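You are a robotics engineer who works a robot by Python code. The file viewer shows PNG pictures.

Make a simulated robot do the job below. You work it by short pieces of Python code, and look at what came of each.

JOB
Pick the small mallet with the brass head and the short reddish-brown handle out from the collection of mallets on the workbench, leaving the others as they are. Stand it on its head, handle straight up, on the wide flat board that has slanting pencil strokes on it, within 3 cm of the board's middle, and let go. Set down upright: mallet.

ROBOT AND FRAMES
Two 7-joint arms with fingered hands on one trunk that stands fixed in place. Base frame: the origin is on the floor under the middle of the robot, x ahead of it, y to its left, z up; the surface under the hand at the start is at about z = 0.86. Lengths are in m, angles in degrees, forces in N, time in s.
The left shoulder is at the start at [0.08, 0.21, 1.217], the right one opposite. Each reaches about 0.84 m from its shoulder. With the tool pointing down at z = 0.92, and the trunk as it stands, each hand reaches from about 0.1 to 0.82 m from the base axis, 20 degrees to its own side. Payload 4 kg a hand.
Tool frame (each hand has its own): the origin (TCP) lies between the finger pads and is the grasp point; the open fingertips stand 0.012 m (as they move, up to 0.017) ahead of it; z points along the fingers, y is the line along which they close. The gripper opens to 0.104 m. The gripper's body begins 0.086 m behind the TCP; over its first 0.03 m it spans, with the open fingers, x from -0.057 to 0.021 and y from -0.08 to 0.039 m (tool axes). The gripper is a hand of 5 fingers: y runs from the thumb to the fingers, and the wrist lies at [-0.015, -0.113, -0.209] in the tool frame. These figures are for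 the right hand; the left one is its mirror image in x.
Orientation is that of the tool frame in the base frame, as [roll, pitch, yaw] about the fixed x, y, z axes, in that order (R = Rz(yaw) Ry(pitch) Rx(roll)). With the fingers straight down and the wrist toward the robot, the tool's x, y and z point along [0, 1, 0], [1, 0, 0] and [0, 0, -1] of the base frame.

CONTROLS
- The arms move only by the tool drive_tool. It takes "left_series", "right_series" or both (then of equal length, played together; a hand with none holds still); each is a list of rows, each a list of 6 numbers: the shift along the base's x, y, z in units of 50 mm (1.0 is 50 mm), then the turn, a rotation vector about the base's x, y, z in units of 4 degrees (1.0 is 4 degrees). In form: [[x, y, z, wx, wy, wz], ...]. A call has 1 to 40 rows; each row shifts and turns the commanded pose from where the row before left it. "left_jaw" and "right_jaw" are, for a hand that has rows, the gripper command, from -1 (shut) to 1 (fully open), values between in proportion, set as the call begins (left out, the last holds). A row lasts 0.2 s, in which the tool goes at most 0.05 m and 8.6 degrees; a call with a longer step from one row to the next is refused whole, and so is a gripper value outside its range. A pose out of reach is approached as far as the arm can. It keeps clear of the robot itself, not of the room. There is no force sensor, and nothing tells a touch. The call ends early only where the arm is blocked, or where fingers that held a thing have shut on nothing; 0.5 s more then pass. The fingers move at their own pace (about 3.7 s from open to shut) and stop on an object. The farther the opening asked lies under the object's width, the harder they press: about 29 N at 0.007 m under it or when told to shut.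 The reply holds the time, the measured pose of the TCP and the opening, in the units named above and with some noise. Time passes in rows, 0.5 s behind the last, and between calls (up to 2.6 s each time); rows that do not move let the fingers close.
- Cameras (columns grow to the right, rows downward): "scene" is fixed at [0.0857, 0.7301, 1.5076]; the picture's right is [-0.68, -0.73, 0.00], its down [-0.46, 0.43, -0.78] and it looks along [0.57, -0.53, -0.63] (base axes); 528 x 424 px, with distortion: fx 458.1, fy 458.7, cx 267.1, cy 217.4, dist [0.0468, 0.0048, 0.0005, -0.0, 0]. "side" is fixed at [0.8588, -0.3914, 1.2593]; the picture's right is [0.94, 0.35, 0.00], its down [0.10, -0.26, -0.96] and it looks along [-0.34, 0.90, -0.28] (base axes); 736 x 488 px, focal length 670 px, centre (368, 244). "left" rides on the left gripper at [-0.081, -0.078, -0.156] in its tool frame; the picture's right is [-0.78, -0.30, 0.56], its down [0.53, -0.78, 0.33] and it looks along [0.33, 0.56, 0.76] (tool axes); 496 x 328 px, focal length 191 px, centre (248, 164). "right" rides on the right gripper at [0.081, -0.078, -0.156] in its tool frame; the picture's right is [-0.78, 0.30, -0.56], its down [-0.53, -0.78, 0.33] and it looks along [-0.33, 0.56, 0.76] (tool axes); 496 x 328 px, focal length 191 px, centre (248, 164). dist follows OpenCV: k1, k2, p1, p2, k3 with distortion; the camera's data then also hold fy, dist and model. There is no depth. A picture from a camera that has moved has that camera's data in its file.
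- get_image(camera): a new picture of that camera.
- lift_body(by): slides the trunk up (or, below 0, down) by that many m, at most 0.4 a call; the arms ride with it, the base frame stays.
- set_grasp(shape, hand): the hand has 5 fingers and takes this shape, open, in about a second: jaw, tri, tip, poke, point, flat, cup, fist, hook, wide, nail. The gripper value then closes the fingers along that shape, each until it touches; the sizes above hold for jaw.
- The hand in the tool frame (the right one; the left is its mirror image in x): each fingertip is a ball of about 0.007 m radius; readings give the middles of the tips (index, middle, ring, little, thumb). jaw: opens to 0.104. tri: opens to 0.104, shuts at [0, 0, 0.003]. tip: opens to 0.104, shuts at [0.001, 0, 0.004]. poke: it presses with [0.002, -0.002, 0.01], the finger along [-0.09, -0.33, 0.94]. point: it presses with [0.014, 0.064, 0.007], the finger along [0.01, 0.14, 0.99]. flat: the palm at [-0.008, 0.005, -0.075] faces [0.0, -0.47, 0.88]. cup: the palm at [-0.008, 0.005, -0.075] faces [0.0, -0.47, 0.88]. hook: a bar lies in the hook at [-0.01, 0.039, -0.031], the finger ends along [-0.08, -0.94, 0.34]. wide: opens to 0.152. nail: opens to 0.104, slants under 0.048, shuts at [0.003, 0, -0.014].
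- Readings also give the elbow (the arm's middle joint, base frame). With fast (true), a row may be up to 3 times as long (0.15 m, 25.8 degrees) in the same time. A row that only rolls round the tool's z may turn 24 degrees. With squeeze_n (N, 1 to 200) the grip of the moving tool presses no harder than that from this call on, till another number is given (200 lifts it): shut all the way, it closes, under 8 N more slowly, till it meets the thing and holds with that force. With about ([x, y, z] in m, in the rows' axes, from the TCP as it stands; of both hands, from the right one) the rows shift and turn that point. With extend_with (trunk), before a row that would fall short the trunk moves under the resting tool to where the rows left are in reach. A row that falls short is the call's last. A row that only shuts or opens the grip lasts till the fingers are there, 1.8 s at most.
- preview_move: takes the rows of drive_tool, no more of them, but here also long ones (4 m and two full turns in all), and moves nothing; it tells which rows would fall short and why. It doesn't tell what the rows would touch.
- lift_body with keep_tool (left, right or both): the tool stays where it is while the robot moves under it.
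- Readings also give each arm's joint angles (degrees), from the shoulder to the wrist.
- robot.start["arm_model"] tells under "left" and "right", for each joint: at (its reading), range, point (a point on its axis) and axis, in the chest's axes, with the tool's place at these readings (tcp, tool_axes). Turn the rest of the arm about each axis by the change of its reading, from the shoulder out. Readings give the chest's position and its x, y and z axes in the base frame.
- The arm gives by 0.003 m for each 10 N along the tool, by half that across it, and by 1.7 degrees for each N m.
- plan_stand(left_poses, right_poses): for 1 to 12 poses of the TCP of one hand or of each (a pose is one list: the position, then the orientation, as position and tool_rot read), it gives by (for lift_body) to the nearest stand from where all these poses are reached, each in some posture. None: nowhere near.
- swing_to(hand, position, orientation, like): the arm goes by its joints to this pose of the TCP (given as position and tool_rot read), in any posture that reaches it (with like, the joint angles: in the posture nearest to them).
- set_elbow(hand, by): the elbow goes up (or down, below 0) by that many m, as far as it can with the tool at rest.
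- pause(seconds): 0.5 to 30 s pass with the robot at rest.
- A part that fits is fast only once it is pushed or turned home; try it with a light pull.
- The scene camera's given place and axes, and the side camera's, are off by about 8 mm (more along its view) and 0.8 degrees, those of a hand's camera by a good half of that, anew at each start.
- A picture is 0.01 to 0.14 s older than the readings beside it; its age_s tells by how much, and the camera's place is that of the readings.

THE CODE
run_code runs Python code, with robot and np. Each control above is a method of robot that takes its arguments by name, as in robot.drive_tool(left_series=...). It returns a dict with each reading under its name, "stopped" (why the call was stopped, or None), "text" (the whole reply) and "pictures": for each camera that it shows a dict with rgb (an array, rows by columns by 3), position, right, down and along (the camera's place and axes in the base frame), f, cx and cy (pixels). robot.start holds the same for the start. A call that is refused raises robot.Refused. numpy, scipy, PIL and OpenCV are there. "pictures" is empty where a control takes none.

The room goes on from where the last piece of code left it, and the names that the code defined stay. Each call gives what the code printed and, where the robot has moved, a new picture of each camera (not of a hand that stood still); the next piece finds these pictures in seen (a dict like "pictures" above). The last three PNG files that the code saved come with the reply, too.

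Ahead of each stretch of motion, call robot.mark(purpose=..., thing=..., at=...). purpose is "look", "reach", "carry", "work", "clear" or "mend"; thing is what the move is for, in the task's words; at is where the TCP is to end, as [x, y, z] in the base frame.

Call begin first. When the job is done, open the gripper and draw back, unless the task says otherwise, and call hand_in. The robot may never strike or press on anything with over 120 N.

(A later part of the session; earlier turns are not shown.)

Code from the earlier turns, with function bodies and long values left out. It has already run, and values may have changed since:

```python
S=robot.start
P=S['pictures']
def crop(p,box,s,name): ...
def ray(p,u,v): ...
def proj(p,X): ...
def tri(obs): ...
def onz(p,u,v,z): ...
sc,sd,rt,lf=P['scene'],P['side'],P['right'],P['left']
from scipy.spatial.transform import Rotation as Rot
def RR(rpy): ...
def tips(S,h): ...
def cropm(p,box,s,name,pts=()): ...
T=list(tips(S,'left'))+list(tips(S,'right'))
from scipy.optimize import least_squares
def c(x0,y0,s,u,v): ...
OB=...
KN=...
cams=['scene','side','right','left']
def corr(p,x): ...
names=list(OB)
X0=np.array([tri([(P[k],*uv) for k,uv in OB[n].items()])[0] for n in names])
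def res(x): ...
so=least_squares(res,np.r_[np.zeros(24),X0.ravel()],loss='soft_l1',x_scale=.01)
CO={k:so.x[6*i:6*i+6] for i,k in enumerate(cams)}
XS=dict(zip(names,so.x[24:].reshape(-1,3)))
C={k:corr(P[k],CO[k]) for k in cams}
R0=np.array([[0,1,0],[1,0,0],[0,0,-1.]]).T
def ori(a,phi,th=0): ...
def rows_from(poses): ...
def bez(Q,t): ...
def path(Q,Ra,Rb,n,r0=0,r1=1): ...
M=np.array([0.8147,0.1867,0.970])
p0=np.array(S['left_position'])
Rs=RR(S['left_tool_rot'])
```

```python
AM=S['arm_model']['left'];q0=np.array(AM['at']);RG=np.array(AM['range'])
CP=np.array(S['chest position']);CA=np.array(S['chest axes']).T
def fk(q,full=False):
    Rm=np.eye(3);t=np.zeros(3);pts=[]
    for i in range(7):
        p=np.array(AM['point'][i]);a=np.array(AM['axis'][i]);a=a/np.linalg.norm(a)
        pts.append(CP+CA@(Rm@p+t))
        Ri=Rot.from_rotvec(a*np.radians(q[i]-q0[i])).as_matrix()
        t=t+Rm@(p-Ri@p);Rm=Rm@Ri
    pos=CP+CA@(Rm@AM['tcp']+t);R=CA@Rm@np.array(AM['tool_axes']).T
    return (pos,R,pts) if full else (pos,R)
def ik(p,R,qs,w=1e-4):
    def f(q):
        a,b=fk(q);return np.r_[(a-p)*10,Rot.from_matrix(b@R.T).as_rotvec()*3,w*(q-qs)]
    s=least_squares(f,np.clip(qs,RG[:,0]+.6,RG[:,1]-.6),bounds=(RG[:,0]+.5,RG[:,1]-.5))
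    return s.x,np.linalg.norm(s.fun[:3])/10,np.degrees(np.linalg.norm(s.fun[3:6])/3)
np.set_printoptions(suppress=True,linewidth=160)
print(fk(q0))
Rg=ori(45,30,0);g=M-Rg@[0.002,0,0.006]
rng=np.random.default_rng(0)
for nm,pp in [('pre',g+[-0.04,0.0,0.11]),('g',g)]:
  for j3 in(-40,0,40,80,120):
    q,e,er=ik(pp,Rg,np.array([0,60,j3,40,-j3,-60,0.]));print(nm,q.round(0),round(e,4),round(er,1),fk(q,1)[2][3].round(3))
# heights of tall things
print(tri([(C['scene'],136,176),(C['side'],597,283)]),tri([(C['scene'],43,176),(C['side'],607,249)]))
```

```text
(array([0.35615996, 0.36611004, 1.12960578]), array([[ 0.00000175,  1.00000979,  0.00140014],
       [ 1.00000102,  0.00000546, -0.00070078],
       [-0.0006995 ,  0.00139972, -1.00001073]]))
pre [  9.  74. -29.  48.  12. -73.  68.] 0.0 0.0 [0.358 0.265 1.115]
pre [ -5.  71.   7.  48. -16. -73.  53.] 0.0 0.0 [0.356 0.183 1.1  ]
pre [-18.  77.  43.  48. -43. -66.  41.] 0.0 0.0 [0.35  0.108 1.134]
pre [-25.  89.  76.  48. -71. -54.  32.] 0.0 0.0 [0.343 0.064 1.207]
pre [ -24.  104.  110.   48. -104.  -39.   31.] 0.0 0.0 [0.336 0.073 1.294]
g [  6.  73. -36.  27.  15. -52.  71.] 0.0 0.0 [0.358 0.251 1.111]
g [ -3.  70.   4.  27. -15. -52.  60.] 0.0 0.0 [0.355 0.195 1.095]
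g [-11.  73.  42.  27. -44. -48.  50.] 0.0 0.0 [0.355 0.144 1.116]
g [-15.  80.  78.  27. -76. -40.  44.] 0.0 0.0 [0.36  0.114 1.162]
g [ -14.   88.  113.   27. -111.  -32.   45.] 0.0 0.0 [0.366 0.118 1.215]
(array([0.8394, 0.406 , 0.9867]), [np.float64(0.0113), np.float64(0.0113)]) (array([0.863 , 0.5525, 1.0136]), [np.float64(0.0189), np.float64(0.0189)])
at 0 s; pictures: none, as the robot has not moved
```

```python
for pp in [g+[-0.04,0.0,0.11],g+[-0.08,0.04,0.13]]:
 for j3 in(-70,-40,0,40,80):
    q,e,er=ik(pp,Rg,np.array([0,60,j3,40,-j3,-60,0.]));print(pp.round(3),q.round(0))
    dev=0
    for t in np.linspace(0,1,9):
        a,R,pts=fk(q0+(q-q0)*t,1);u=(pp-p0)/np.linalg.norm(pp-p0);dv=np.linalg.norm(np.cross(a-p0,u))
        print('   ',a.round(2),'dev',round(dv,2),'elb',pts[3].round(2),'wr',pts[5].round(2),'z',R[:,2].round(1))
```

```text
0.17 0.99] wr [0.53 0.08 1.11] z [-0.3 -0.9 -0.3]
    [ 0.68 -0.02  1.02] dev 0.24 elb [0.34 0.24 1.07] wr [0.58 0.11 1.2 ] z [-0.  -0.8 -0.7]
    [0.77 0.19 1.09] dev 0.0 elb [0.36 0.32 1.16] wr [0.61 0.19 1.26] z [ 0.4 -0.4 -0.9]
[0.774 0.188 1.086] [  9.  74. -29.  48.  12. -73.  68.]
    [0.36 0.37 1.13] dev 0.0 elb [0.12 0.48 1.08] wr [0.24 0.38 1.34] z [ 0. -0. -1.]
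    [0.33 0.38 0.99] dev 0.14 elb [0.05 0.43 1.01] wr [0.28 0.45 1.21] z [-0.2 -0.4 -0.9]
    [0.31 0.31 0.86] dev 0.28 elb [0.02 0.35 0.96] wr [0.28 0.44 1.06] z [-0.3 -0.7 -0.6]
    [0.31 0.19 0.78] dev 0.38 elb [0.02 0.26 0.93] wr [0.31 0.37 0.95] z [-0.3 -0.9 -0.4]
    [0.37 0.06 0.78] dev 0.44 elb [0.07 0.19 0.92] wr [0.37 0.26 0.91] z [-0.3 -0.9 -0.2]
    [ 0.46 -0.03  0.83] dev 0.42 elb [0.15 0.15 0.93] wr [0.45 0.17 0.96] z [-0.3 -0.9 -0.2]
    [ 0.57 -0.04  0.9 ] dev 0.35 elb [0.24 0.15 0.97] wr [0.53 0.13 1.06] z [-0.2 -0.9 -0.4]
    [0.69 0.03 0.98] dev 0.21 elb [0.32 0.19 1.03] wr [0.58 0.14 1.17] z [ 0.  -0.7 -0.7]
    [0.77 0.19 1.09] dev 0.0 elb [0.36 0.27 1.12] wr [0.61 0.19 1.26] z [ 0.4 -0.4 -0.9]
[0.774 0.188 1.086] [ -5.  71.   7.  48. -16. -73.  53.]
    [0.36 0.37 1.13] dev 0.0 elb [0.12 0.48 1.08] wr [0.24 0.38 1.34] z [ 0. -0. -1.]
    [0.34 0.4  1.  ] dev 0.13 elb [0.06 0.43 1.01] wr [0.27 0.45 1.22] z [-0.2 -0.3 -0.9]
    [0.32 0.37 0.87] dev 0.26 elb [0.03 0.35 0.96] wr [0.28 0.46 1.08] z [-0.2 -0.6 -0.7]
    [0.31 0.27 0.77] dev 0.37 elb [0.03 0.27 0.93] wr [0.29 0.41 0.97] z [-0.3 -0.8 -0.5]
    [0.35 0.15 0.73] dev 0.44 elb [0.07 0.19 0.92] wr [0.34 0.31 0.91] z [-0.3 -0.9 -0.4]
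    [0.44 0.06 0.75] dev 0.43 elb [0.14 0.14 0.93] wr [0.42 0.22 0.92] z [-0.3 -0.9 -0.4]
    [0.56 0.03 0.82] dev 0.36 elb [0.22 0.12 0.97] wr [0.51 0.17 1.01] z [-0.2 -0.8 -0.5]
    [0.68 0.07 0.94] dev 0.21 elb [0.3  0.13 1.02] wr [0.58 0.16 1.13] z [ 0.  -0.7 -0.7]
    [0.77 0.19 1.09] dev 0.0 elb [0.36 0.18 1.1 ] wr [0.61 0.19 1.26] z [ 0.4 -0.4 -0.9]
[0.774 0.188 1.086] [-18.  77.  43.  48. -43. -66.  41.]
    [0.36 0.37 1.13] dev 0.0 elb [0.12 0.48 1.08] wr [0.24 0.38 1.34] z [ 0. -0. -1.]
    [0.35 0.42 1.01] dev 0.12 elb [0.07 0.43 1.01] wr [0.27 0.45 1.23] z [-0.1 -0.3 -0.9]
    [0.33 0.41 0.88] dev 0.26 elb [0.04 0.35 0.95] wr [0.27 0.48 1.1 ] z [-0.1 -0.6 -0.8]
    [0.32 0.34 0.76] dev 0.37 elb [0.04 0.26 0.92] wr [0.28 0.43 0.98] z [-0.2 -0.7 -0.7]
    [0.35 0.23 0.7 ] dev 0.44 elb [0.08 0.17 0.92] wr [0.32 0.35 0.9 ] z [-0.2 -0.8 -0.6]
    [0.43 0.12 0.7 ] dev 0.45 elb [0.14 0.11 0.94] wr [0.4  0.25 0.9 ] z [-0.2 -0.8 -0.5]
    [0.55 0.07 0.77] dev 0.38 elb [0.22 0.08 0.99] wr [0.5  0.19 0.97] z [-0.1 -0.8 -0.6]
    [0.68 0.09 0.9 ] dev 0.23 elb [0.29 0.08 1.05] wr [0.57 0.17 1.1 ] z [ 0.1 -0.6 -0.8]
    [0.77 0.19 1.09] dev 0.0 elb [0.35 0.11 1.13] wr [0.61 0.19 1.26] z [ 0.4 -0.4 -0.9]
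[0.774 0.188 1.086] [-25.  89.  76.  48. -71. -54.  32.]
    [0.36 0.37 1.13] dev 0.0 elb [0.12 0.48 1.08] wr [0.24 0.38 1.34] z [ 0. -0. -1.]
    [0.36 0.43 1.02] dev 0.12 elb [0.07 0.42 1.  ] wr [0.26 0.46 1.23] z [-0.  -0.3 -1. ]
    [0.33 0.45 0.88] dev 0.26 elb [0.05 0.33 0.94] wr [0.25 0.49 1.1 ] z [-0.  -0.5 -0.9]
    [0.31 0.39 0.75] dev 0.38 elb [0.05 0.24 0.92] wr [0.26 0.45 0.97] z [-0.1 -0.6 -0.8]
    [0.32 0.28 0.67] dev 0.47 elb [0.09 0.14 0.92] wr [0.3  0.36 0.89] z [-0.1 -0.7 -0.7]
    [0.4  0.16 0.66] dev 0.49 elb [0.16 0.07 0.96] wr [0.37 0.26 0.88] z [-0.1 -0.8 -0.6]
    [0.52 0.1  0.73] dev 0.42 elb [0.23 0.03 1.03] wr [0.48 0.19 0.94] z [-0.1 -0.7 -0.7]
    [0.67 0.1  0.87] dev 0.25 elb [0.3  0.03 1.11] wr [0.57 0.16 1.08] z [ 0.  -0.6 -0.8]
    [0.77 0.19 1.09] dev 0.0 elb [0.34 0.06 1.21] wr [0.61 0.19 1.26] z [ 0.4 -0.4 -0.9]
[0.734 0.228 1.106] [ 26.  78. -52.  62.  33. -76.  76.]
    [0.36 0.37 1.13] dev 0.0 elb [0.12 0.48 1.08] wr [0.24 0.38 1.34] z [ 0. -0. -1.]
    [0.32 0.36 0.98] dev 0.15 elb [0.04 0.42 1.01] wr [0.27 0.44 1.2 ] z [-0.3 -0.4 -0.9]
    [0.3  0.28 0.87] dev 0.28 elb [0.01 0.34 0.96] wr [0.28 0.42 1.06] z [-0.3 -0.8 -0.6]
    [0.32 0.14 0.83] dev 0.37 elb [0.02 0.25 0.92] wr [0.31 0.34 0.97] z [-0.3 -0.9 -0.2]
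    [0.39 0.02 0.86] dev 0.4 elb [0.08 0.19 0.92] wr [0.38 0.24 0.96] z [-0.3 -0.9 -0.1]
    [ 0.48 -0.04  0.94] dev 0.38 elb [0.17 0.16 0.93] wr [0.46 0.18 1.03] z [-0.3 -0.9 -0.1]
    [ 0.57 -0.04  1.01] dev 0.32 elb [0.26 0.19 0.98] wr [0.52 0.16 1.14] z [-0.2 -0.9 -0.3]
    [0.67 0.05 1.06] dev 0.2 elb [0.32 0.26 1.05] wr [0.55 0.17 1.23] z [ 0.  -0.8 -0.6]
    [0.73 0.23 1.11] dev 0.0 elb [0.33 0.35 1.14] wr [0.57 0.23 1.28] z [ 0.4 -0.4 -0.9]
[0.734 0.228 1.106] [ 15.  69. -24.  62.  11. -82.  63.]
    [0.36 0.37 1.13] dev 0.0 elb [0.12 0.48 1.08] wr [0.24 0.38 1.34] z [ 0. -0. -1.]
    [0.33 0.38 0.99] dev 0.14 elb [0.05 0.43 1.01] wr [0.27 0.44 1.22] z [-0.2 -0.4 -0.9]
    [0.3  0.32 0.87] dev 0.26 elb [0.01 0.35 0.96] wr [0.27 0.44 1.08] z [-0.3 -0.7 -0.7]
    [0.3  0.22 0.8 ] dev 0.36 elb [0.02 0.27 0.93] wr [0.29 0.38 0.98] z [-0.3 -0.9 -0.4]
    [0.36 0.1  0.8 ] dev 0.41 elb [0.07 0.2  0.92] wr [0.35 0.29 0.94] z [-0.3 -0.9 -0.3]
    [0.46 0.03 0.85] dev 0.39 elb [0.14 0.16 0.93] wr [0.43 0.22 0.99] z [-0.3 -0.9 -0.3]
    [0.56 0.02 0.92] dev 0.31 elb [0.23 0.17 0.96] wr [0.51 0.19 1.08] z [-0.2 -0.9 -0.4]
    [0.66 0.09 1.01] dev 0.18 elb [0.3  0.21 1.02] wr [0.55 0.2  1.19] z [ 0.1 -0.7 -0.7]
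    [0.73 0.23 1.11] dev 0.0 elb [0.34 0.29 1.09] wr [0.57 0.23 1.28] z [ 0.4 -0.4 -0.9]
[0.734 0.228 1.106] [ -3.  67.  11.  62. -15. -81.  46.]
    [0.36 0.37 1.13] dev 0.0 elb [0.12 0.48 1.08] wr [0.24 0.38 1.34] z [ 0. -0. -1.]
    [0.34 0.4  1.01] dev 0.12 elb [0.06 0.43 1.01] wr [0.27 0.44 1.23] z [-0.2 -0.3 -0.9]
    [0.31 0.37 0.88] dev 0.25 elb [0.02 0.36 0.96] wr [0.27 0.46 1.1 ] z [-0.3 -0.6 -0.8]
    [0.31 0.29 0.79] dev 0.35 elb [0.03 0.28 0.93] wr [0.29 0.41 0.99] z [-0.3 -0.8 -0.6]
    [0.35 0.18 0.76] dev 0.41 elb [0.06 0.2  0.92] wr [0.33 0.33 0.94] z [-0.3 -0.8 -0.5]
    [0.43 0.1  0.78] dev 0.41 elb [0.13 0.15 0.93] wr [0.41 0.26 0.95] z [-0.2 -0.9 -0.5]
    [0.55 0.08 0.85] dev 0.34 elb [0.21 0.13 0.96] wr [0.49 0.22 1.03] z [-0.1 -0.8 -0.6]
    [0.66 0.12 0.96] dev 0.2 elb [0.29 0.14 1.01] wr [0.55 0.21 1.15] z [ 0.1 -0.7 -0.7]
    [0.73 0.23 1.11] dev 0.0 elb [0.35 0.19 1.08] wr [0.57 0.23 1.28] z [ 0.4 -0.4 -0.9]
[0.734 0.228 1.106] [-19.  75.  45.  62. -40. -74.  31.]
    [0.36 0.37 1.13] dev 0.0 elb [0.12 0.48 1.08] wr [0.24 0.38 1.34] z [ 0. -0. -1.]
    [0.35 0.41 1.02] dev 0.12 elb [0.07 0.43 1.01] wr [0.26 0.45 1.24] z [-0.1 -0.3 -1. ]
    [0.33 0.4  0.89] dev 0.24 elb [0.04 0.35 0.95] wr [0.27 0.47 1.11] z [-0.2 -0.5 -0.8]
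    [0.32 0.34 0.79] dev 0.34 elb [0.04 0.26 0.92] wr [0.28 0.43 1.  ] z [-0.2 -0.7 -0.7]
    [0.35 0.24 0.73] dev 0.41 elb [0.07 0.18 0.92] wr [0.32 0.36 0.94] z [-0.2 -0.8 -0.6]
    [0.42 0.15 0.74] dev 0.42 elb [0.14 0.11 0.94] wr [0.39 0.28 0.94] z [-0.2 -0.8 -0.6]
    [0.54 0.11 0.8 ] dev 0.36 elb [0.21 0.08 0.98] wr [0.47 0.22 1.  ] z [-0.1 -0.7 -0.7]
    [0.65 0.14 0.93] dev 0.21 elb [0.29 0.08 1.05] wr [0.54 0.21 1.13] z [ 0.1 -0.6 -0.8]
    [0.73 0.23 1.11] dev 0.0 elb [0.35 0.1  1.12] wr [0.57 0.23 1.28] z [ 0.4 -0.4 -0.9]
[0.734 0.228 1.106] [-28.  90.  76.  62. -65. -60.  19.]
    [0.36 0.37 1.13] dev 0.0 elb [0.12 0.48 1.08] wr [0.24 0.38 1.34] z [ 0. -0. -1.]
    [0.36 0.43 1.02] dev 0.12 elb [0.07 0.42 1.  ] wr [0.26 0.45 1.24] z [-0.  -0.3 -1. ]
    [0.34 0.43 0.89] dev 0.24 elb [0.05 0.33 0.94] wr [0.25 0.47 1.11] z [-0.  -0.5 -0.9]
    [0.32 0.38 0.78] dev 0.35 elb [0.05 0.23 0.92] wr [0.26 0.44 1.  ] z [-0.1 -0.6 -0.8]
    [0.34 0.28 0.71] dev 0.43 elb [0.09 0.14 0.92] wr [0.3  0.36 0.93] z [-0.1 -0.7 -0.7]
    [0.41 0.18 0.7 ] dev 0.45 elb [0.16 0.07 0.96] wr [0.37 0.27 0.92] z [-0.1 -0.7 -0.7]
    [0.52 0.12 0.77] dev 0.39 elb [0.23 0.03 1.03] wr [0.46 0.21 0.98] z [-0.1 -0.7 -0.7]
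    [0.65 0.14 0.91] dev 0.23 elb [0.29 0.02 1.12] wr [0.54 0.2  1.11] z [ 0.1 -0.6 -0.8]
    [0.73 0.23 1.11] dev 0.0 elb [0.34 0.05 1.21] wr [0.57 0.23 1.28] z [ 0.4 -0.4 -0.9]
at 0 s; pictures: none, as the robot has not moved
```

```python
import time
AX=np.array(AM['axis']);AX/=np.linalg.norm(AX,axis=1)[:,None];PT=np.array(AM['point'])
def fkv(Q):
    n=len(Q);Rm=np.tile(np.eye(3),(n,1,1));t=np.zeros((n,3));pts=[]
    for i in range(7):
        pts.append(CP+(Rm@PT[i]+t)@CA.T)
        Ri=Rot.from_rotvec(AX[i]*np.radians(Q[:,i]-q0[i])[:,None]).as_matrix()
        t=t+np.einsum('nij,nj->ni',Rm,PT[i]-Ri@PT[i]);Rm=Rm@Ri
    return CP+(Rm@np.array(AM['tcp'])+t)@CA.T,CA@Rm@np.array(AM['tool_axes']).T,pts
def plan(pre,Rg,N=20,wr=1.0,wq=0.5):
    qe,_,_=ik(pre,Rg,np.array([0,60,0,40,0,-60,0.]))
    Qi=np.linspace(q0,qe,N+1)[1:]
    def f(x):
        Q=np.vstack([q0,x.reshape(N,7)]);p,R,pts=fkv(Q)
        dr=Rot.from_matrix(R[1:]@R[:-1].transpose(0,2,1)).as_rotvec()
        return np.r_[(np.diff(p,axis=0)*8).ravel(),(np.diff(p,2,axis=0)*10).ravel(),wr*dr.ravel(),wq*np.radians(np.diff(Q,axis=0)).ravel(),(p[-1]-pre)*100,Rot.from_matrix(R[-1]@Rg.T).as_rotvec()*20,np.maximum(0,1.04-p[:,2])*30]
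    lo=np.tile(RG[:,0]+1,N);hi=np.tile(RG[:,1]-1,N)
    s=least_squares(f,np.clip(Qi.ravel(),lo+.1,hi-.1),bounds=(lo,hi),max_nfev=60)
    return np.vstack([q0,s.x.reshape(N,7)])
t0=time.time()
pre=g+[-0.02,0.005,0.075]
Q=plan(pre,Rg);p,R,pts=fkv(Q);print(time.time()-t0)
for i in range(len(Q)): print(Q[i].round(0),p[i].round(2),'elb',pts[3][i].round(2),'wr',pts[5][i].round(2),'z',R[i][:,2].round(2),'y',R[i][:,1].round(2))
rw=rows_from(list(zip(p,R)));print(np.linalg.norm(np.array(rw)[:,3:],axis=1).sum()*4)
r=robot.preview_move(left_series=rw);print({k:v for k,v in r.items() if k!='pictures'})
```

```text
3.166902542114258
[-101.  -66.  146.  120.   74. -115.   16.] [0.36 0.37 1.13] elb [0.12 0.48 1.08] wr [0.24 0.38 1.34] z [ 0. -0. -1.] y [1. 0. 0.]
[ -98.  -61.  143.  124.   70. -106.   18.] [0.37 0.36 1.12] elb [0.1  0.46 1.06] wr [0.23 0.37 1.31] z [ 0.12 -0.04 -0.99] y [0.99 0.04 0.12]
[-95. -54. 138. 128.  65. -98.  18.] [0.39 0.35 1.11] elb [0.09 0.44 1.03] wr [0.23 0.37 1.28] z [ 0.24 -0.07 -0.97] y [0.97 0.09 0.23]
[-92. -47. 132. 131.  58. -89.  19.] [0.41 0.34 1.1 ] elb [0.07 0.42 1.  ] wr [0.23 0.36 1.25] z [ 0.35 -0.1  -0.93] y [0.93 0.14 0.33]
[-88. -39. 125. 133.  50. -80.  18.] [0.42 0.33 1.09] elb [0.06 0.39 0.98] wr [0.23 0.35 1.22] z [ 0.44 -0.13 -0.89] y [0.89 0.19 0.42]
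[-85. -30. 118. 134.  42. -72.  17.] [0.44 0.32 1.08] elb [0.05 0.35 0.95] wr [0.23 0.33 1.19] z [ 0.53 -0.15 -0.83] y [0.84 0.25 0.49]
[-81. -21. 109. 134.  34. -64.  16.] [0.46 0.31 1.07] elb [0.05 0.3  0.93] wr [0.24 0.32 1.16] z [ 0.61 -0.16 -0.78] y [0.78 0.3  0.55]
[-76. -11. 100. 132.  25. -57.  14.] [0.47 0.3  1.06] elb [0.05 0.26 0.92] wr [0.25 0.3  1.14] z [ 0.67 -0.16 -0.72] y [0.72 0.37 0.59]
[-70.  -0.  91. 129.  18. -51.  11.] [0.49 0.29 1.06] elb [0.06 0.2  0.92] wr [0.26 0.28 1.12] z [ 0.72 -0.16 -0.68] y [0.67 0.43 0.61]
[-63.   9.  83. 126.  11. -49.  10.] [0.51 0.28 1.05] elb [0.08 0.16 0.92] wr [0.29 0.27 1.12] z [ 0.73 -0.15 -0.66] y [0.64 0.49 0.59]
[-57.  18.  76. 122.   4. -49.   9.] [0.54 0.27 1.05] elb [0.11 0.13 0.93] wr [0.31 0.25 1.12] z [ 0.73 -0.16 -0.66] y [0.63 0.53 0.56]
[-51.  25.  70. 118.  -2. -51.   9.] [0.56 0.26 1.05] elb [0.14 0.1  0.94] wr [0.34 0.24 1.12] z [ 0.71 -0.17 -0.68] y [0.63 0.57 0.52]
[-47.  32.  65. 112.  -8. -52.  11.] [0.59 0.25 1.05] elb [0.17 0.09 0.96] wr [0.37 0.23 1.13] z [ 0.69 -0.18 -0.7 ] y [0.64 0.6  0.47]
[-43.  38.  60. 107. -14. -54.  13.] [0.62 0.24 1.05] elb [0.2  0.08 0.97] wr [0.4  0.23 1.14] z [ 0.66 -0.2  -0.73] y [0.66 0.63 0.42]
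[-39.  44.  57. 100. -20. -56.  16.] [0.64 0.24 1.05] elb [0.22 0.07 0.99] wr [0.43 0.22 1.15] z [ 0.62 -0.22 -0.75] y [0.67 0.65 0.36]
[-35.  49.  54.  93. -25. -57.  19.] [0.67 0.23 1.05] elb [0.25 0.07 1.01] wr [0.46 0.22 1.17] z [ 0.58 -0.24 -0.78] y [0.68 0.66 0.3 ]
[-32.  54.  51.  84. -29. -59.  23.] [0.69 0.22 1.05] elb [0.27 0.07 1.03] wr [0.5  0.21 1.18] z [ 0.54 -0.26 -0.8 ] y [0.69 0.68 0.24]
[-28.  60.  49.  75. -34. -60.  27.] [0.72 0.21 1.05] elb [0.3  0.08 1.05] wr [0.53 0.21 1.19] z [ 0.49 -0.29 -0.82] y [0.7  0.69 0.18]
[-24.  65.  47.  65. -38. -60.  32.] [0.74 0.21 1.05] elb [0.32 0.09 1.08] wr [0.56 0.2  1.2 ] z [ 0.44 -0.31 -0.84] y [0.71 0.7  0.11]
[-20.  70.  46.  53. -41. -60.  37.] [0.77 0.2  1.05] elb [0.34 0.1  1.1 ] wr [0.6  0.2  1.22] z [ 0.4  -0.33 -0.86] y [0.71 0.7  0.05]
[-15.  76.  44.  40. -44. -59.  43.] [0.79 0.19 1.05] elb [0.35 0.12 1.13] wr [0.63 0.2  1.22] z [ 0.35 -0.35 -0.87] y [0.71 0.71 0.  ]
95.26311209041631
{'stopped': None, 'text': 'left hand would fall short: row 12, 13, 14, 15, 16, 17, 18, 19, 20 (row 12: joint 1 at its end (1 is at the shoulder); short by 0.027 m and 3.0 degrees; another posture of the arm reaches the last pose; with extend_with the robot looks for a place from which the rows are in reach)\nleft fingertips at the last pose, as now bent (base frame): [[0.841, 0.23, 1.051], [0.831, 0.24, 1.042], [0.82, 0.253, 1.037], [0.802, 0.267, 1.046], [0.754, 0.151, 1.049]]', 'left hand would fall short': 'row 12, 13, 14, 15, 16, 17, 18, 19, 20 (row 12: joint 1 at its end (1 is at the shoulder); short by 0.027 m and 3.0 degrees; another posture of the arm reaches the last pose; with extend_with the robot looks for a place from which the rows are in reach)', 'left fingertips at the last pose, as now bent (base frame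)': [[0.841, 0.23, 1.051], [0.831, 0.24, 1.042], [0.82, 0.253, 1.037], [0.802, 0.267, 1.046], [0.754, 0.151, 1.049]]}
at 0 s; pictures: scene, side
```

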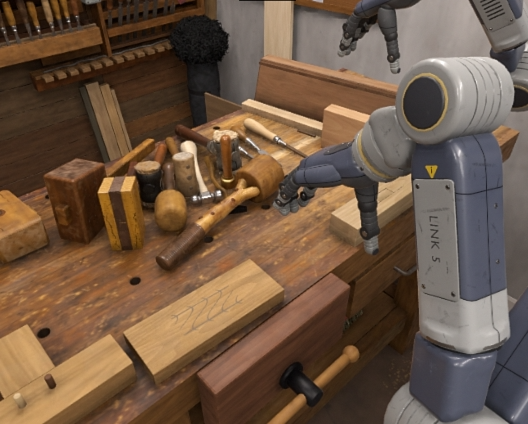

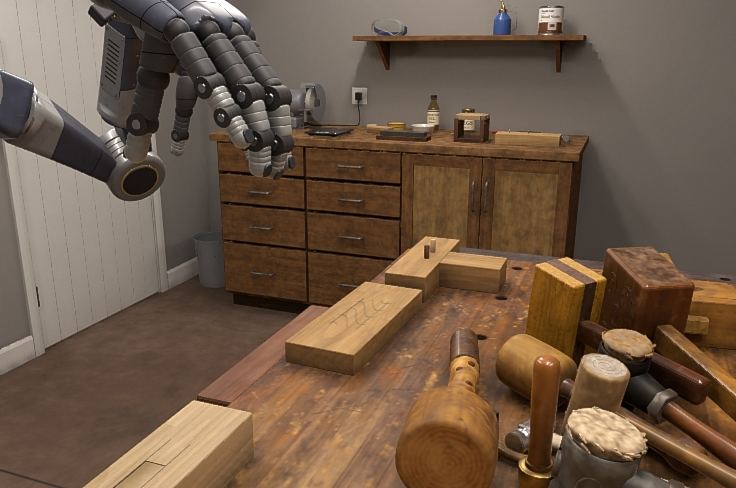

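```python
def leg(qm,n=12): return fkv(np.linspace(q0,qm,n+1))
def f(qm):
    p,R,pts=leg(qm)
    dr=Rot.from_matrix(R[1:]@R[:-1].transpose(0,2,1)).as_rotvec()
    L=np.linalg.norm(np.diff(p,axis=0),axis=1).sum()+np.linalg.norm(pre-p[-1])
    A=np.linalg.norm(dr,axis=1).sum()+Rot.from_matrix(Rg@R[-1].T).magnitude()
    pen=np.maximum(0,0.20-pts[3][:,1]).max()*10+max(0,min(p[0,2],p[-1,2])-0.02-p[:,2].min())*10+max(0,1.04-p[:,2].min())*10+max(0,15-qm[1])*.1
    return L+0.12*A+pen+0.03*np.linalg.norm(np.radians(qm-q0))
from scipy.optimize import minimize
best=None
for st in ([-20,15,30,125,0,-55,20],[0,20,0,125,10,-60,30],[-40,15,60,125,10,-50,10]):
    s=minimize(f,st,method='Nelder-Mead',options=dict(maxfev=2500,adaptive=True))
    print(s.fun,s.x.round(0))
    if best is None or s.fun<best.fun: best=s
qm=best.x;p,R,pts=leg(qm)
for i in range(len(p)): print(p[i].round(3),'elb',pts[3][i].round(2),'wr',pts[5][i].round(2),'z',R[i][:,2].round(2),'y',R[i][:,1].round(2))
```

```text
1.661749700297563 [  1.  15. 180. 296.   0. -76. 146.]
1.8576801720347809 [  -0.   18.    0.  106.   79.  112. -170.]
1.9564274017394108 [   4.   15.  135.  172.    9. -112.    3.]
[0.356 0.366 1.13 ] elb [0.12 0.48 1.08] wr [0.24 0.38 1.34] z [ 0. -0. -1.] y [1. 0. 0.]
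[0.333 0.368 1.132] elb [0.08 0.46 1.05] wr [0.18 0.35 1.31] z [ 0.21  0.02 -0.98] y [0.94 0.26 0.21]
[0.31  0.364 1.141] elb [0.05 0.44 1.02] wr [0.13 0.3  1.28] z [ 0.43  0.1  -0.9 ] y [0.77 0.48 0.42]
[0.286 0.352 1.156] elb [0.02 0.4  1.  ] wr [0.09 0.25 1.24] z [ 0.62  0.23 -0.75] y [0.51 0.61 0.61]
[0.265 0.329 1.174] elb [0.   0.37 0.97] wr [0.08 0.18 1.2 ] z [ 0.74  0.4  -0.54] y [0.2  0.64 0.74]
[0.251 0.294 1.19 ] elb [-0.    0.33  0.95] wr [0.09 0.12 1.15] z [ 0.78  0.55 -0.29] y [-0.11  0.57  0.81]
[0.25  0.251 1.202] elb [0.   0.29 0.94] wr [0.13 0.07 1.1 ] z [ 0.75  0.67 -0.01] y [-0.36  0.42  0.83]
[0.269 0.203 1.205] elb [0.02 0.26 0.93] wr [0.18 0.04 1.05] z [0.67 0.7  0.25] y [-0.54  0.23  0.81]
[0.31  0.161 1.197] elb [0.04 0.23 0.92] wr [0.25 0.03 1.01] z [0.6  0.66 0.46] y [-0.63  0.03  0.78]
[0.374 0.134 1.176] elb [0.07 0.21 0.92] wr [0.32 0.05 0.96] z [0.57 0.56 0.6 ] y [-0.64 -0.16  0.75]
[0.451 0.134 1.145] elb [0.11 0.2  0.92] wr [0.38 0.09 0.92] z [0.6  0.45 0.66] y [-0.59 -0.3   0.75]
[0.53  0.162 1.102] elb [0.14 0.2  0.92] wr [0.43 0.14 0.88] z [0.68 0.37 0.63] y [-0.49 -0.4   0.77]
[0.6   0.219 1.051] elb [0.18 0.21 0.93] wr [0.47 0.21 0.85] z [0.79 0.34 0.52] y [-0.35 -0.45  0.82]
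at 0 s; pictures: none, as the robot has not moved
```

```python
bd=[(-60,60),(15,60),(-90,90),(60,138),(-90,90),(-105,-20),(-60,100)]
outs=[]
for st in ([-20,16,30,125,0,-55,20],[0,20,0,125,10,-60,30],[10,30,-20,130,10,-80,30]):
    s=minimize(f,st,method='Nelder-Mead',bounds=bd,options=dict(maxfev=2500,adaptive=True))
    print(s.fun,s.x.round(0));outs.append(s)
qm=min(outs,key=lambda s:s.fun).x;p,R,pts=leg(qm)
for i in range(len(p)): print(p[i].round(3),'elb',pts[3][i].round(2),'wr',pts[5][i].round(2),'z',R[i][:,2].round(2),'y',R[i][:,1].round(2))
```

```text
2.2605458498251916 [ -9.  15.  90. 138.  82. -20. -16.]
2.6921880532500206 [-60.  15.  90. 138.  90. -20. 100.]
2.2601568048272056 [ -9.  15.  90. 138.  83. -20. -18.]
[0.356 0.366 1.13 ] elb [0.12 0.48 1.08] wr [0.24 0.38 1.34] z [ 0. -0. -1.] y [1. 0. 0.]
[0.356 0.369 1.105] elb [0.08 0.46 1.05] wr [0.23 0.4  1.31] z [ 0.06 -0.09 -0.99] y [1.   0.02 0.06]
[0.358 0.369 1.087] elb [0.05 0.44 1.02] wr [0.21 0.41 1.27] z [ 0.14 -0.18 -0.97] y [0.99 0.05 0.14]
[0.361 0.368 1.077] elb [0.02 0.41 1.  ] wr [0.2  0.42 1.24] z [ 0.26 -0.25 -0.93] y [0.97 0.11 0.24]
[0.367 0.368 1.077] elb [0.   0.37 0.98] wr [0.18 0.42 1.21] z [ 0.39 -0.3  -0.87] y [0.92 0.18 0.35]
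[0.374 0.371 1.087] elb [-0.01  0.34  0.96] wr [0.16 0.42 1.19] z [ 0.54 -0.32 -0.78] y [0.84 0.27 0.47]
[0.378 0.38  1.107] elb [-0.    0.3   0.94] wr [0.15 0.42 1.17] z [ 0.69 -0.31 -0.66] y [0.72 0.37 0.59]
[0.379 0.395 1.135] elb [0.01 0.26 0.93] wr [0.14 0.41 1.16] z [ 0.83 -0.24 -0.51] y [0.56 0.46 0.69]
[0.371 0.416 1.171] elb [0.02 0.23 0.92] wr [0.13 0.4  1.15] z [ 0.93 -0.14 -0.34] y [0.36 0.53 0.77]
[0.352 0.441 1.211] elb [0.05 0.21 0.92] wr [0.13 0.39 1.14] z [ 0.99 -0.   -0.15] y [0.12 0.58 0.81]
[0.32  0.467 1.252] elb [0.08 0.19 0.92] wr [0.13 0.38 1.14] z [0.99 0.16 0.05] y [-0.13  0.57  0.81]
[0.275 0.49  1.292] elb [0.12 0.18 0.92] wr [0.12 0.38 1.15] z [0.92 0.32 0.24] y [-0.38  0.52  0.76]
[0.218 0.506 1.327] elb [0.15 0.18 0.93] wr [0.12 0.37 1.15] z [0.78 0.47 0.42] y [-0.61  0.42  0.67]
at 0 s; pictures: none, as the robot has not moved
```

```python
def f(qm):
    p,R,pts=leg(qm)
    dr=Rot.from_matrix(R[1:]@R[:-1].transpose(0,2,1)).as_rotvec()
    L=np.linalg.norm(np.diff(p,axis=0),axis=1).sum()+np.linalg.norm(pre-p[-1])
    A=np.linalg.norm(dr,axis=1).sum()+Rot.from_matrix(Rg@R[-1].T).magnitude()
    pen=np.maximum(0,ey-pts[3][:,1]).max()*10+max(0,min(p[0,2],p[-1,2])-0.035-p[:,2].min())*10+max(0,1.0-p[:,2].min())*10+max(0,15-qm[1])*.1
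    return L+0.12*A+pen+0.03*np.linalg.norm(np.radians(qm-q0))
for ey in (0.13,0.16):
  outs=[]
  for st in ([-20,16,30,125,0,-55,20],[0,20,0,125,10,-60,30],[-45,16,60,130,10,-60,10]):
    s=minimize(f,st,method='Nelder-Mead',bounds=bd,options=dict(maxfev=2500,adaptive=True))
    print(s.fun,s.x.round(0));outs.append(s)
  qm=min(outs,key=lambda s:s.fun).x;p,R,pts=leg(qm)
  for i in range(len(p)): print(p[i].round(3),'elb',pts[3][i].round(2),'wr',pts[5][i].round(2),'z',R[i][:,2].round(2),'y',R[i][:,1].round(2))
```

```text
1.5651458741565647 [-60.  15.  90. 138.  34. -20.   3.]
1.866843589034982 [-60.  15.  90. 138.  90. -20. 100.]
0.9308268556771362 [-60.  15.  90. 102.  73. -20. -40.]
[0.356 0.366 1.13 ] elb [0.12 0.48 1.08] wr [0.24 0.38 1.34] z [ 0. -0. -1.] y [1. 0. 0.]
[0.372 0.362 1.103] elb [0.1  0.46 1.05] wr [0.25 0.4  1.3 ] z [ 0.04 -0.1  -0.99] y [ 1.   -0.04  0.04]
[0.388 0.356 1.078] elb [0.08 0.44 1.02] wr [0.26 0.42 1.27] z [ 0.09 -0.2  -0.97] y [ 0.99 -0.06  0.1 ]
[0.405 0.349 1.055] elb [0.07 0.42 1.  ] wr [0.26 0.43 1.23] z [ 0.16 -0.3  -0.94] y [ 0.98 -0.05  0.18]
[0.422 0.341 1.036] elb [0.05 0.39 0.98] wr [0.26 0.44 1.19] z [ 0.24 -0.38 -0.89] y [ 0.96 -0.02  0.27]
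[0.44  0.333 1.021] elb [0.05 0.36 0.96] wr [0.27 0.43 1.15] z [ 0.33 -0.44 -0.83] y [0.93 0.03 0.36]
[0.459 0.325 1.01 ] elb [0.04 0.33 0.94] wr [0.27 0.43 1.11] z [ 0.43 -0.48 -0.76] y [0.89 0.1  0.45]
[0.479 0.318 1.003] elb [0.04 0.29 0.93] wr [0.27 0.41 1.08] z [ 0.54 -0.5  -0.68] y [0.83 0.19 0.52]
[0.499 0.313 1.   ] elb [0.05 0.26 0.92] wr [0.28 0.39 1.05] z [ 0.64 -0.49 -0.6 ] y [0.76 0.28 0.58]
[0.52  0.309 1.002] elb [0.05 0.22 0.92] wr [0.29 0.37 1.03] z [ 0.73 -0.45 -0.51] y [0.67 0.38 0.63]
[0.54  0.308 1.008] elb [0.07 0.19 0.92] wr [0.3  0.35 1.01] z [ 0.82 -0.39 -0.43] y [0.58 0.48 0.66]
[0.559 0.309 1.019] elb [0.08 0.16 0.92] wr [0.32 0.32 1.01] z [ 0.88 -0.31 -0.35] y [0.47 0.57 0.68]
[0.577 0.313 1.035] elb [0.1  0.13 0.93] wr [0.34 0.3  1.01] z [ 0.94 -0.22 -0.28] y [0.35 0.65 0.67]
1.7751937489109295 [-25.  15.  90. 138.  80. -20. -11.]
2.1421880531097797 [-60.  15.  90. 138.  90. -20. 100.]
1.7677826728628443 [ -23.   15.   90.  138.   19. -101.   -8.]
[0.356 0.366 1.13 ] elb [0.12 0.48 1.08] wr [0.24 0.38 1.34] z [ 0. -0. -1.] y [1. 0. 0.]
[0.341 0.387 1.092] elb [0.09 0.46 1.05] wr [0.23 0.4  1.3 ] z [-0.04 -0.03 -1.  ] y [ 0.99  0.1  -0.04]
[0.323 0.399 1.056] elb [0.06 0.44 1.02] wr [0.22 0.41 1.27] z [-0.07 -0.07 -0.99] y [ 0.98  0.18 -0.08]
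[0.306 0.405 1.023] elb [0.03 0.41 1.  ] wr [0.21 0.41 1.24] z [-0.09 -0.12 -0.99] y [ 0.96  0.26 -0.11]
[0.291 0.404 0.995] elb [0.02 0.38 0.98] wr [0.2  0.42 1.21] z [-0.09 -0.16 -0.98] y [ 0.94  0.32 -0.14]
[0.281 0.399 0.972] elb [0.01 0.34 0.96] wr [0.19 0.41 1.19] z [-0.07 -0.2  -0.98] y [ 0.92  0.38 -0.15]
[0.276 0.391 0.954] elb [0.01 0.31 0.94] wr [0.18 0.4  1.17] z [-0.04 -0.24 -0.97] y [ 0.89  0.43 -0.14]
[0.276 0.382 0.943] elb [0.01 0.27 0.93] wr [0.17 0.4  1.16] z [-0.   -0.26 -0.96] y [ 0.87  0.48 -0.13]
[0.281 0.375 0.938] elb [0.03 0.24 0.92] wr [0.17 0.39 1.15] z [ 0.06 -0.28 -0.96] y [ 0.85  0.52 -0.1 ]
[0.29  0.372 0.94 ] elb [0.05 0.21 0.92] wr [0.16 0.38 1.14] z [ 0.12 -0.28 -0.95] y [ 0.82  0.57 -0.06]
[0.301 0.373 0.948] elb [0.08 0.19 0.92] wr [0.16 0.37 1.14] z [ 0.2  -0.26 -0.95] y [ 0.78  0.63 -0.01]
[0.313 0.381 0.963] elb [0.11 0.17 0.92] wr [0.16 0.36 1.15] z [ 0.28 -0.22 -0.93] y [0.73 0.68 0.06]
[0.322 0.394 0.983] elb [0.14 0.16 0.93] wr [0.16 0.36 1.15] z [ 0.36 -0.17 -0.92] y [0.67 0.73 0.13]
at 0 s; pictures: none, as the robot has not moved
```

```python
from scipy.interpolate import CubicSpline
def viapath(ps,Rl,n,ease=True):
    w=[Rot.from_matrix(R@Rl[0].T).as_rotvec() for R in Rl]
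    Y=np.c_[np.array(ps),np.array(w)*0.3]
    t=np.r_[0,np.cumsum(np.linalg.norm(np.diff(Y,axis=0),axis=1))]
    cs=CubicSpline(t,Y,bc_type='natural');tt=np.linspace(0,t[-1],500);L=np.r_[0,np.cumsum(np.linalg.norm(np.diff(cs(tt),axis=0),axis=1))]
    v=np.minimum(1,np.minimum(np.arange(n)+.7,n-np.arange(n)-.3)/3.5);s=np.r_[0,np.cumsum(v)]/v.sum()
    Z=cs(np.interp(s*L[-1],L,tt))
    return [(z[:3],Rot.from_rotvec(z[3:]/0.3).as_matrix()@Rl[0]) for z in Z]
t0=time.time();RES=[]
for k in range(60):
    v=np.array([rng.uniform(.36,.54),rng.uniform(.18,.4),rng.uniform(1.02,1.12)]);o=(rng.uniform(0,50),rng.uniform(0,45),rng.uniform(15,65))
    rw=np.array(rows_from(viapath([p0,v,pre],[Rs,ori(*o),Rg],24)))
    try: tx=robot.preview_move(left_series=rw.tolist())['text'].split('\n')[0]
    except robot.Refused as e: tx=str(e)
    RES.append((v,o,tx))
    print(v.round(2),np.round(o),round(np.linalg.norm(rw[:,:3],axis=1).sum()*.05,2),round(np.linalg.norm(rw[:,3:],axis=1).sum()*4),tx[tx.find('('):][:45] if 'short' in tx else tx)
    if time.time()-t0>80:break
```

```text
[0.47 0.24 1.02] [ 1. 37. 61.] 0.53 149 every row is in reach
[0.47 0.34 1.07] [47. 37. 15.] 0.49 80 (row 15: joint 1, 2 at its end (1 is at the s
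[0.51 0.19 1.09] [ 9. 39. 42.] 0.53 115 (row 14: joint 1 at its end (1 is at the shou
[0.41 0.27 1.02] [ 6. 30. 47.] 0.55 120 every row is in reach
[0.47 0.26 1.12] [49. 31. 48.] 0.49 116 (row 7: the arm would meet the robot's body; 
[0.48 0.27 1.03] [36. 24. 31.] 0.51 83 (row 13: joint 1 at its end (1 is at the shou
[0.45 0.38 1.11] [18. 26. 31.] 0.49 89 (row 15: joint 1, 2 at its end (1 is at the s
[0.47 0.25 1.06] [45. 10. 46.] 0.51 115 (row 6: the arm would meet the robot's body; 
[0.38 0.36 1.1 ] [12. 39. 18.] 0.5 93 (row 16: joint 1, 2 at its end (1 is at the s
[0.42 0.21 1.07] [40. 10. 18.] 0.56 74 (row 7: joint 1, 2 at its end (1 is at the sh
[0.43 0.22 1.03] [29. 13. 49.] 0.56 110 (row 6: the arm would meet the robot's body; 
[0.4  0.39 1.06] [ 5. 28. 61.] 0.54 144 (row 17: joint 1 at its end (1 is at the shou
[0.44 0.39 1.07] [21. 28. 65.] 0.52 142 (row 16: joint 1 at its end (1 is at the shou
[0.53 0.28 1.1 ] [25. 24. 54.] 0.48 119 (row 14: joint 1 at its end (1 is at the shou
[0.43 0.34 1.09] [47.  5. 51.] 0.48 129 (row 6: the arm would meet the robot's body; 
[0.53 0.39 1.02] [43. 44. 63.] 0.55 140 (row 15: joint 1 at its end (1 is at the shou
[0.39 0.39 1.11] [41. 22. 27.] 0.51 87 (row 14: joint 1, 2 at its end (1 is at the s
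[0.5  0.38 1.05] [27. 20. 62.] 0.52 132 every row is in reach
[0.37 0.34 1.08] [ 1. 32. 16.] 0.51 93 (row 16: joint 1, 2 at its end (1 is at the s
[0.5  0.29 1.11] [ 3. 38. 18.] 0.48 93 (row 14: joint 1, 2 at its end (1 is at the s
[0.42 0.27 1.12] [28. 12. 27.] 0.5 79 (row 8: the arm would meet the robot's body; 
[0.52 0.23 1.03] [14. 26. 43.] 0.52 103 every row is in reach
[0.51 0.3  1.05] [21. 37. 46.] 0.49 114 (row 15: joint 1 at its end (1 is at the shou
[0.53 0.26 1.08] [30. 38. 22.] 0.48 80 (row 14: joint 1, 2 at its end (1 is at the s
[0.43 0.38 1.02] [41. 19. 56.] 0.55 128 (row 19: the arm would meet the robot's body;
[0.36 0.26 1.03] [33. 12. 50.] 0.6 116 (row 5: the arm would meet the robot's body; 
[0.53 0.21 1.11] [ 3. 17. 36.] 0.51 96 (row 12: joint 1, 2 at its end (1 is at the s
[0.45 0.39 1.1 ] [15. 12. 58.] 0.51 128 (row 15: joint 1 at its end (1 is at the shou
[0.52 0.29 1.05] [50. 14. 24.] 0.49 87 (row 10: joint 1, 2 at its end (1 is at the s
[0.52 0.36 1.09] [48. 42. 52.] 0.49 125 (row 15: joint 1 at its end (1 is at the shou
[0.51 0.23 1.03] [34. 32. 23.] 0.51 76 (row 13: joint 1 at its end (1 is at the shou
[0.43 0.38 1.08] [29.  9. 41.] 0.5 103 (row 14: joint 1 at its end (1 is at the shou
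[0.45 0.2  1.12] [29.  0. 54.] 0.55 123 (row 6: the arm would meet the robot's body; 
[0.54 0.31 1.05] [ 9. 30. 25.] 0.49 84 (row 14: joint 1, 2 at its end (1 is at the s
[0.46 0.31 1.12] [ 4. 22. 52.] 0.48 125 (row 15: joint 1 at its end (1 is at the shou
[0.39 0.27 1.03] [36.  4. 35.] 0.57 98 (row 5: the arm would meet the robot's body; 
[0.52 0.28 1.11] [38. 41. 21.] 0.48 83 (row 14: joint 1, 2 at its end (1 is at the s
[0.37 0.2  1.11] [32. 22. 23.] 0.61 74 (row 6: the arm would meet the robot's body; 
[0.48 0.25 1.09] [23. 23. 54.] 0.5 120 every row is in reach
[0.38 0.31 1.04] [40. 22. 64.] 0.56 141 (row 5: the arm would meet the robot's body; 
[0.39 0.39 1.1 ] [24. 37. 45.] 0.51 116 (row 16: joint 1, 2 at its end (1 is at the s
[0.48 0.38 1.03] [42. 17. 31.] 0.53 89 (row 14: joint 1 at its end (1 is at the shou
[0.54 0.35 1.07] [21. 39. 19.] 0.49 82 (row 15: joint 1, 2 at its end (1 is at the s
[0.49 0.35 1.1 ] [16. 36. 26.] 0.48 89 (row 15: joint 1, 2 at its end (1 is at the s
[0.43 0.27 1.07] [ 6. 18. 15.] 0.51 70 (row 13: joint 1, 2 at its end (1 is at the s
[0.49 0.37 1.03] [35. 37. 64.] 0.52 140 every row is in reach
[0.51 0.27 1.12] [49. 23. 53.] 0.48 123 (row 8: the arm would meet the robot's body; 
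[0.52 0.28 1.11] [35. 13. 53.] 0.48 119 (row 12: joint 1 at its end (1 is at the shou
[0.46 0.2  1.06] [ 4. 21. 36.] 0.55 98 (row 13: joint 1 at its end (1 is at the shou
[0.44 0.31 1.03] [47. 31. 56.] 0.52 128 (row 7: the arm would meet the robot's body; 
[0.52 0.31 1.02] [36. 26. 56.] 0.5 123 every row is in reach
[0.46 0.36 1.12] [18.  8. 35.] 0.48 90 (row 13: joint 1, 2 at its end (1 is at the s
[0.5  0.28 1.08] [ 6. 33. 29.] 0.48 95 (row 14: joint 1, 2 at its end (1 is at the s
[0.39 0.37 1.08] [24. 40. 19.] 0.51 88 (row 16: joint 1, 2 at its end (1 is at the s
[0.49 0.25 1.04] [34. 16. 31.] 0.51 83 (row 12: joint 1 at its end (1 is at the shou
[0.53 0.22 1.07] [ 1.  7. 59.] 0.5 131 every row is in reach
[0.5  0.3  1.04] [28.  1. 51.] 0.49 117 every row is in reach
[0.49 0.32 1.08] [ 4. 11. 44.] 0.48 107 (row 14: joint 1 at its end (1 is at the shou
[0.43 0.4  1.11] [ 8. 27. 50.] 0.51 123 (row 16: joint 1 at its end (1 is at the shou
[0.38 0.25 1.09] [45. 15. 27.] 0.55 89 (row 6: the arm would meet the robot's body;
at 0 s; pictures: scene, side
```

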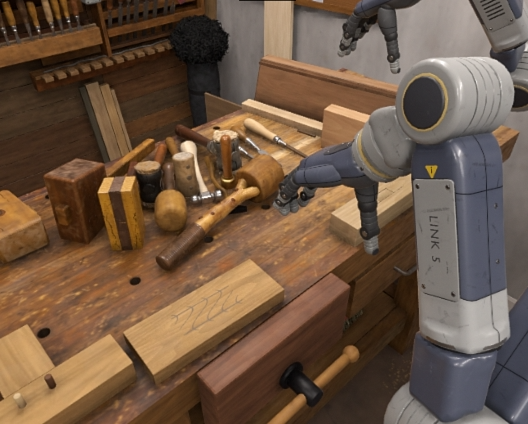

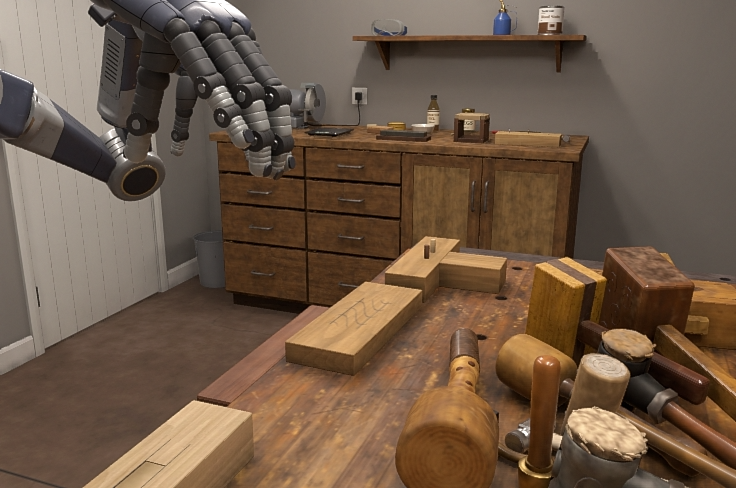

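```python
for v,o in [([.49,.27,1.03],(14,20,48)),([.49,.27,1.03],(14,18,55)),([.47,.29,1.03],(10,15,50)),([.5,.25,1.025],(12,20,43))]:
    ok=[]
    for k in range(10):
        vv=np.array(v)+(rng.normal(0,.012,3) if k else 0);oo=np.array(o)+(rng.normal(0,3,3) if k else 0)
        ps=viapath([p0,vv,pre],[Rs,ori(*oo),Rg],24)+path([pre,g],Rg,Rg,5)[1:]
        rw=np.array(rows_from(ps))
        if k==0: print(v,o,'zmin',min(p[2] for p,_ in ps[:25]).round(3),'max step',np.linalg.norm(rw[:,:3],axis=1).max()*50,np.linalg.norm(rw[:,3:],axis=1).max()*4,'turn',np.linalg.norm(rw[:,3:],axis=1).sum()*4)
        ok.append(int('every row' in robot.preview_move(left_series=rw.tolist())['text']))
    print(ok)
```

```text
[0.49, 0.27, 1.03] (14, 20, 48) zmin 1.021 max step 32.125958995626355 6.251860709346449 turn 109.84628255013004
[1, 1, 1, 1, 1, 1, 1, 1, 1, 0]
[0.49, 0.27, 1.03] (14, 18, 55) zmin 1.022 max step 34.020411835641895 6.831044339616517 turn 121.1640046092934
[1, 1, 1, 1, 1, 1, 1, 1, 1, 1]
[0.47, 0.29, 1.03] (10, 15, 50) zmin 1.019 max step 32.63984533978361 6.607236102200046 turn 114.07113238626997
[1, 1, 1, 1, 1, 1, 1, 1, 1, 1]
[0.5, 0.25, 1.025] (12, 20, 43) zmin 1.017 max step 30.946849626712407 5.655327480926492 turn 102.07583631285259
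[1, 0, 1, 1, 1, 1, 1, 1, 1, 1]
at 0 s; pictures: scene, side
```

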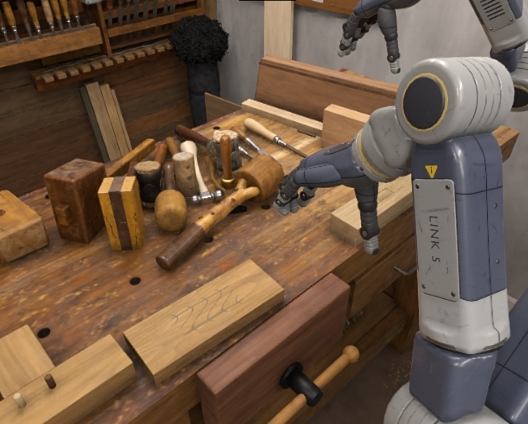

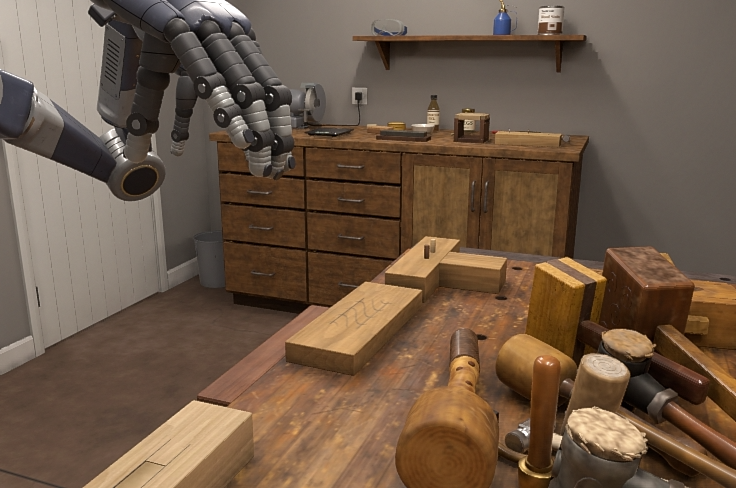

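```python
ps=viapath([p0,np.array([.48,.28,1.03]),pre],[Rs,ori(12,17,52),Rg],24)
rw=rows_from(ps)
tx=robot.preview_move(left_series=rw)['text'];print(tx)
assert 'every row' in tx
robot.mark(purpose='reach',thing='small mallet with the brass head',at=g.round(4).tolist())
r=robot.drive_tool(left_series=rw,left_jaw=0.0)
print(r['text']);print(pre,Rot.from_matrix(Rg).as_euler('xyz',degrees=True))
```

```text
every row is in reach
left fingertips at the last pose, as now bent (base frame): [[0.838, 0.228, 1.053], [0.829, 0.238, 1.043], [0.818, 0.251, 1.038], [0.8, 0.265, 1.047], [0.752, 0.149, 1.05]]
time_s: 5.9
left_position: [0.7917, 0.191, 1.0523]
left_tool_rot: [179.9, 29.8, 135.2]
left_grip_width: 0.0514
left_shape: jaw
left_fingertips: [[-0.0069, 0.0324, 0.0044], [0.0113, 0.0336, 0.0036], [0.027, 0.0342, -0.0002], [0.043, 0.0356, -0.0117], [-0.0004, -0.0336, 0.0024]]
left_joint angles: [-22.8, 93.7, 95.9, 42.4, -88.9, -42.8, 32.6]
left_elbow: [0.3485, 0.0734, 1.2354]
right_position: [0.5841, 0.0179, 1.1847]
right_tool_rot: [-179.8, 0.1, 90.0]
right_grip_width: 0.1038
right_shape: jaw
right_fingertips: [[0.0056, 0.058, 0.0026], [-0.0106, 0.0593, 0.0047], [-0.028, 0.0586, -0.0006], [-0.0423, 0.0576, -0.0192], [-0.0007, -0.0591, 0.0016]]
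right_joint angles: [-11.7, 83.0, -29.5, 67.6, 15.5, -112.0, 35.7]
right_elbow: [0.3729, -0.1619, 1.1639]
left joints allow a turn about the tool's z of: [90.0, -30.0]
trunk travel left (down, up): [-0.592, 0.248]
chest position: [0.004, 0.0008, 1.2154]
chest axes: [[1.0, 0.0, -0.0037], [0.0, 1.0, -0.0002], [0.0037, 0.0002, 1.0]]
[0.79380342 0.19259658 1.05119615] [180.  30. 135.]
at 6 s; pictures: scene, left, side
```

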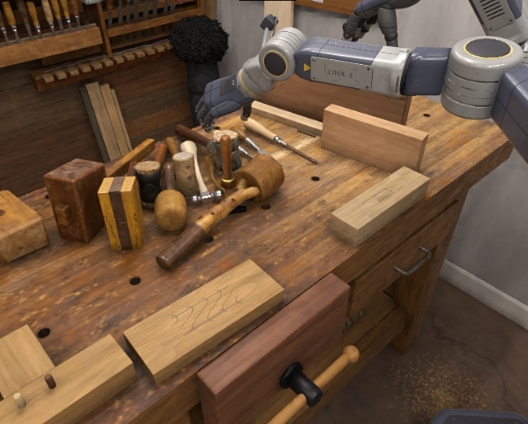

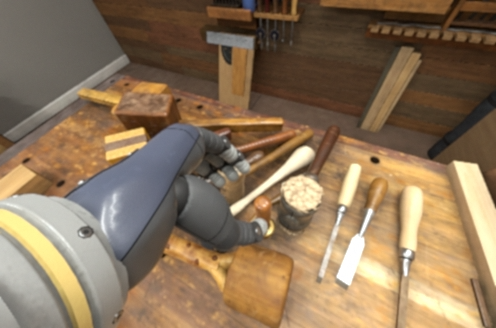

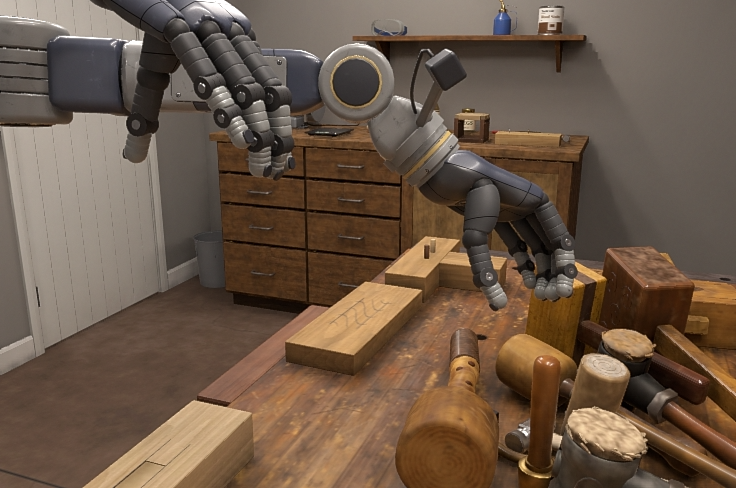

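```python
P1=dict(seen);C1={k:corr(P1[k],CO[k]) for k in P1}
T1=list(tips(r,'left'));E=T1+[XS['top'],XS['collar'],XS['grey'],XS['h4']]
cropm(C1['side'],(460,220,660,488),4,'a.png',E)
cropm(C1['left'],(190,130,390,260),5,'b.png',E)
cropm(C1['scene'],(170,70,290,200),7,'c.png',E)
```

```text
at 6 s; pictures: a.png, b.png, c.png
```

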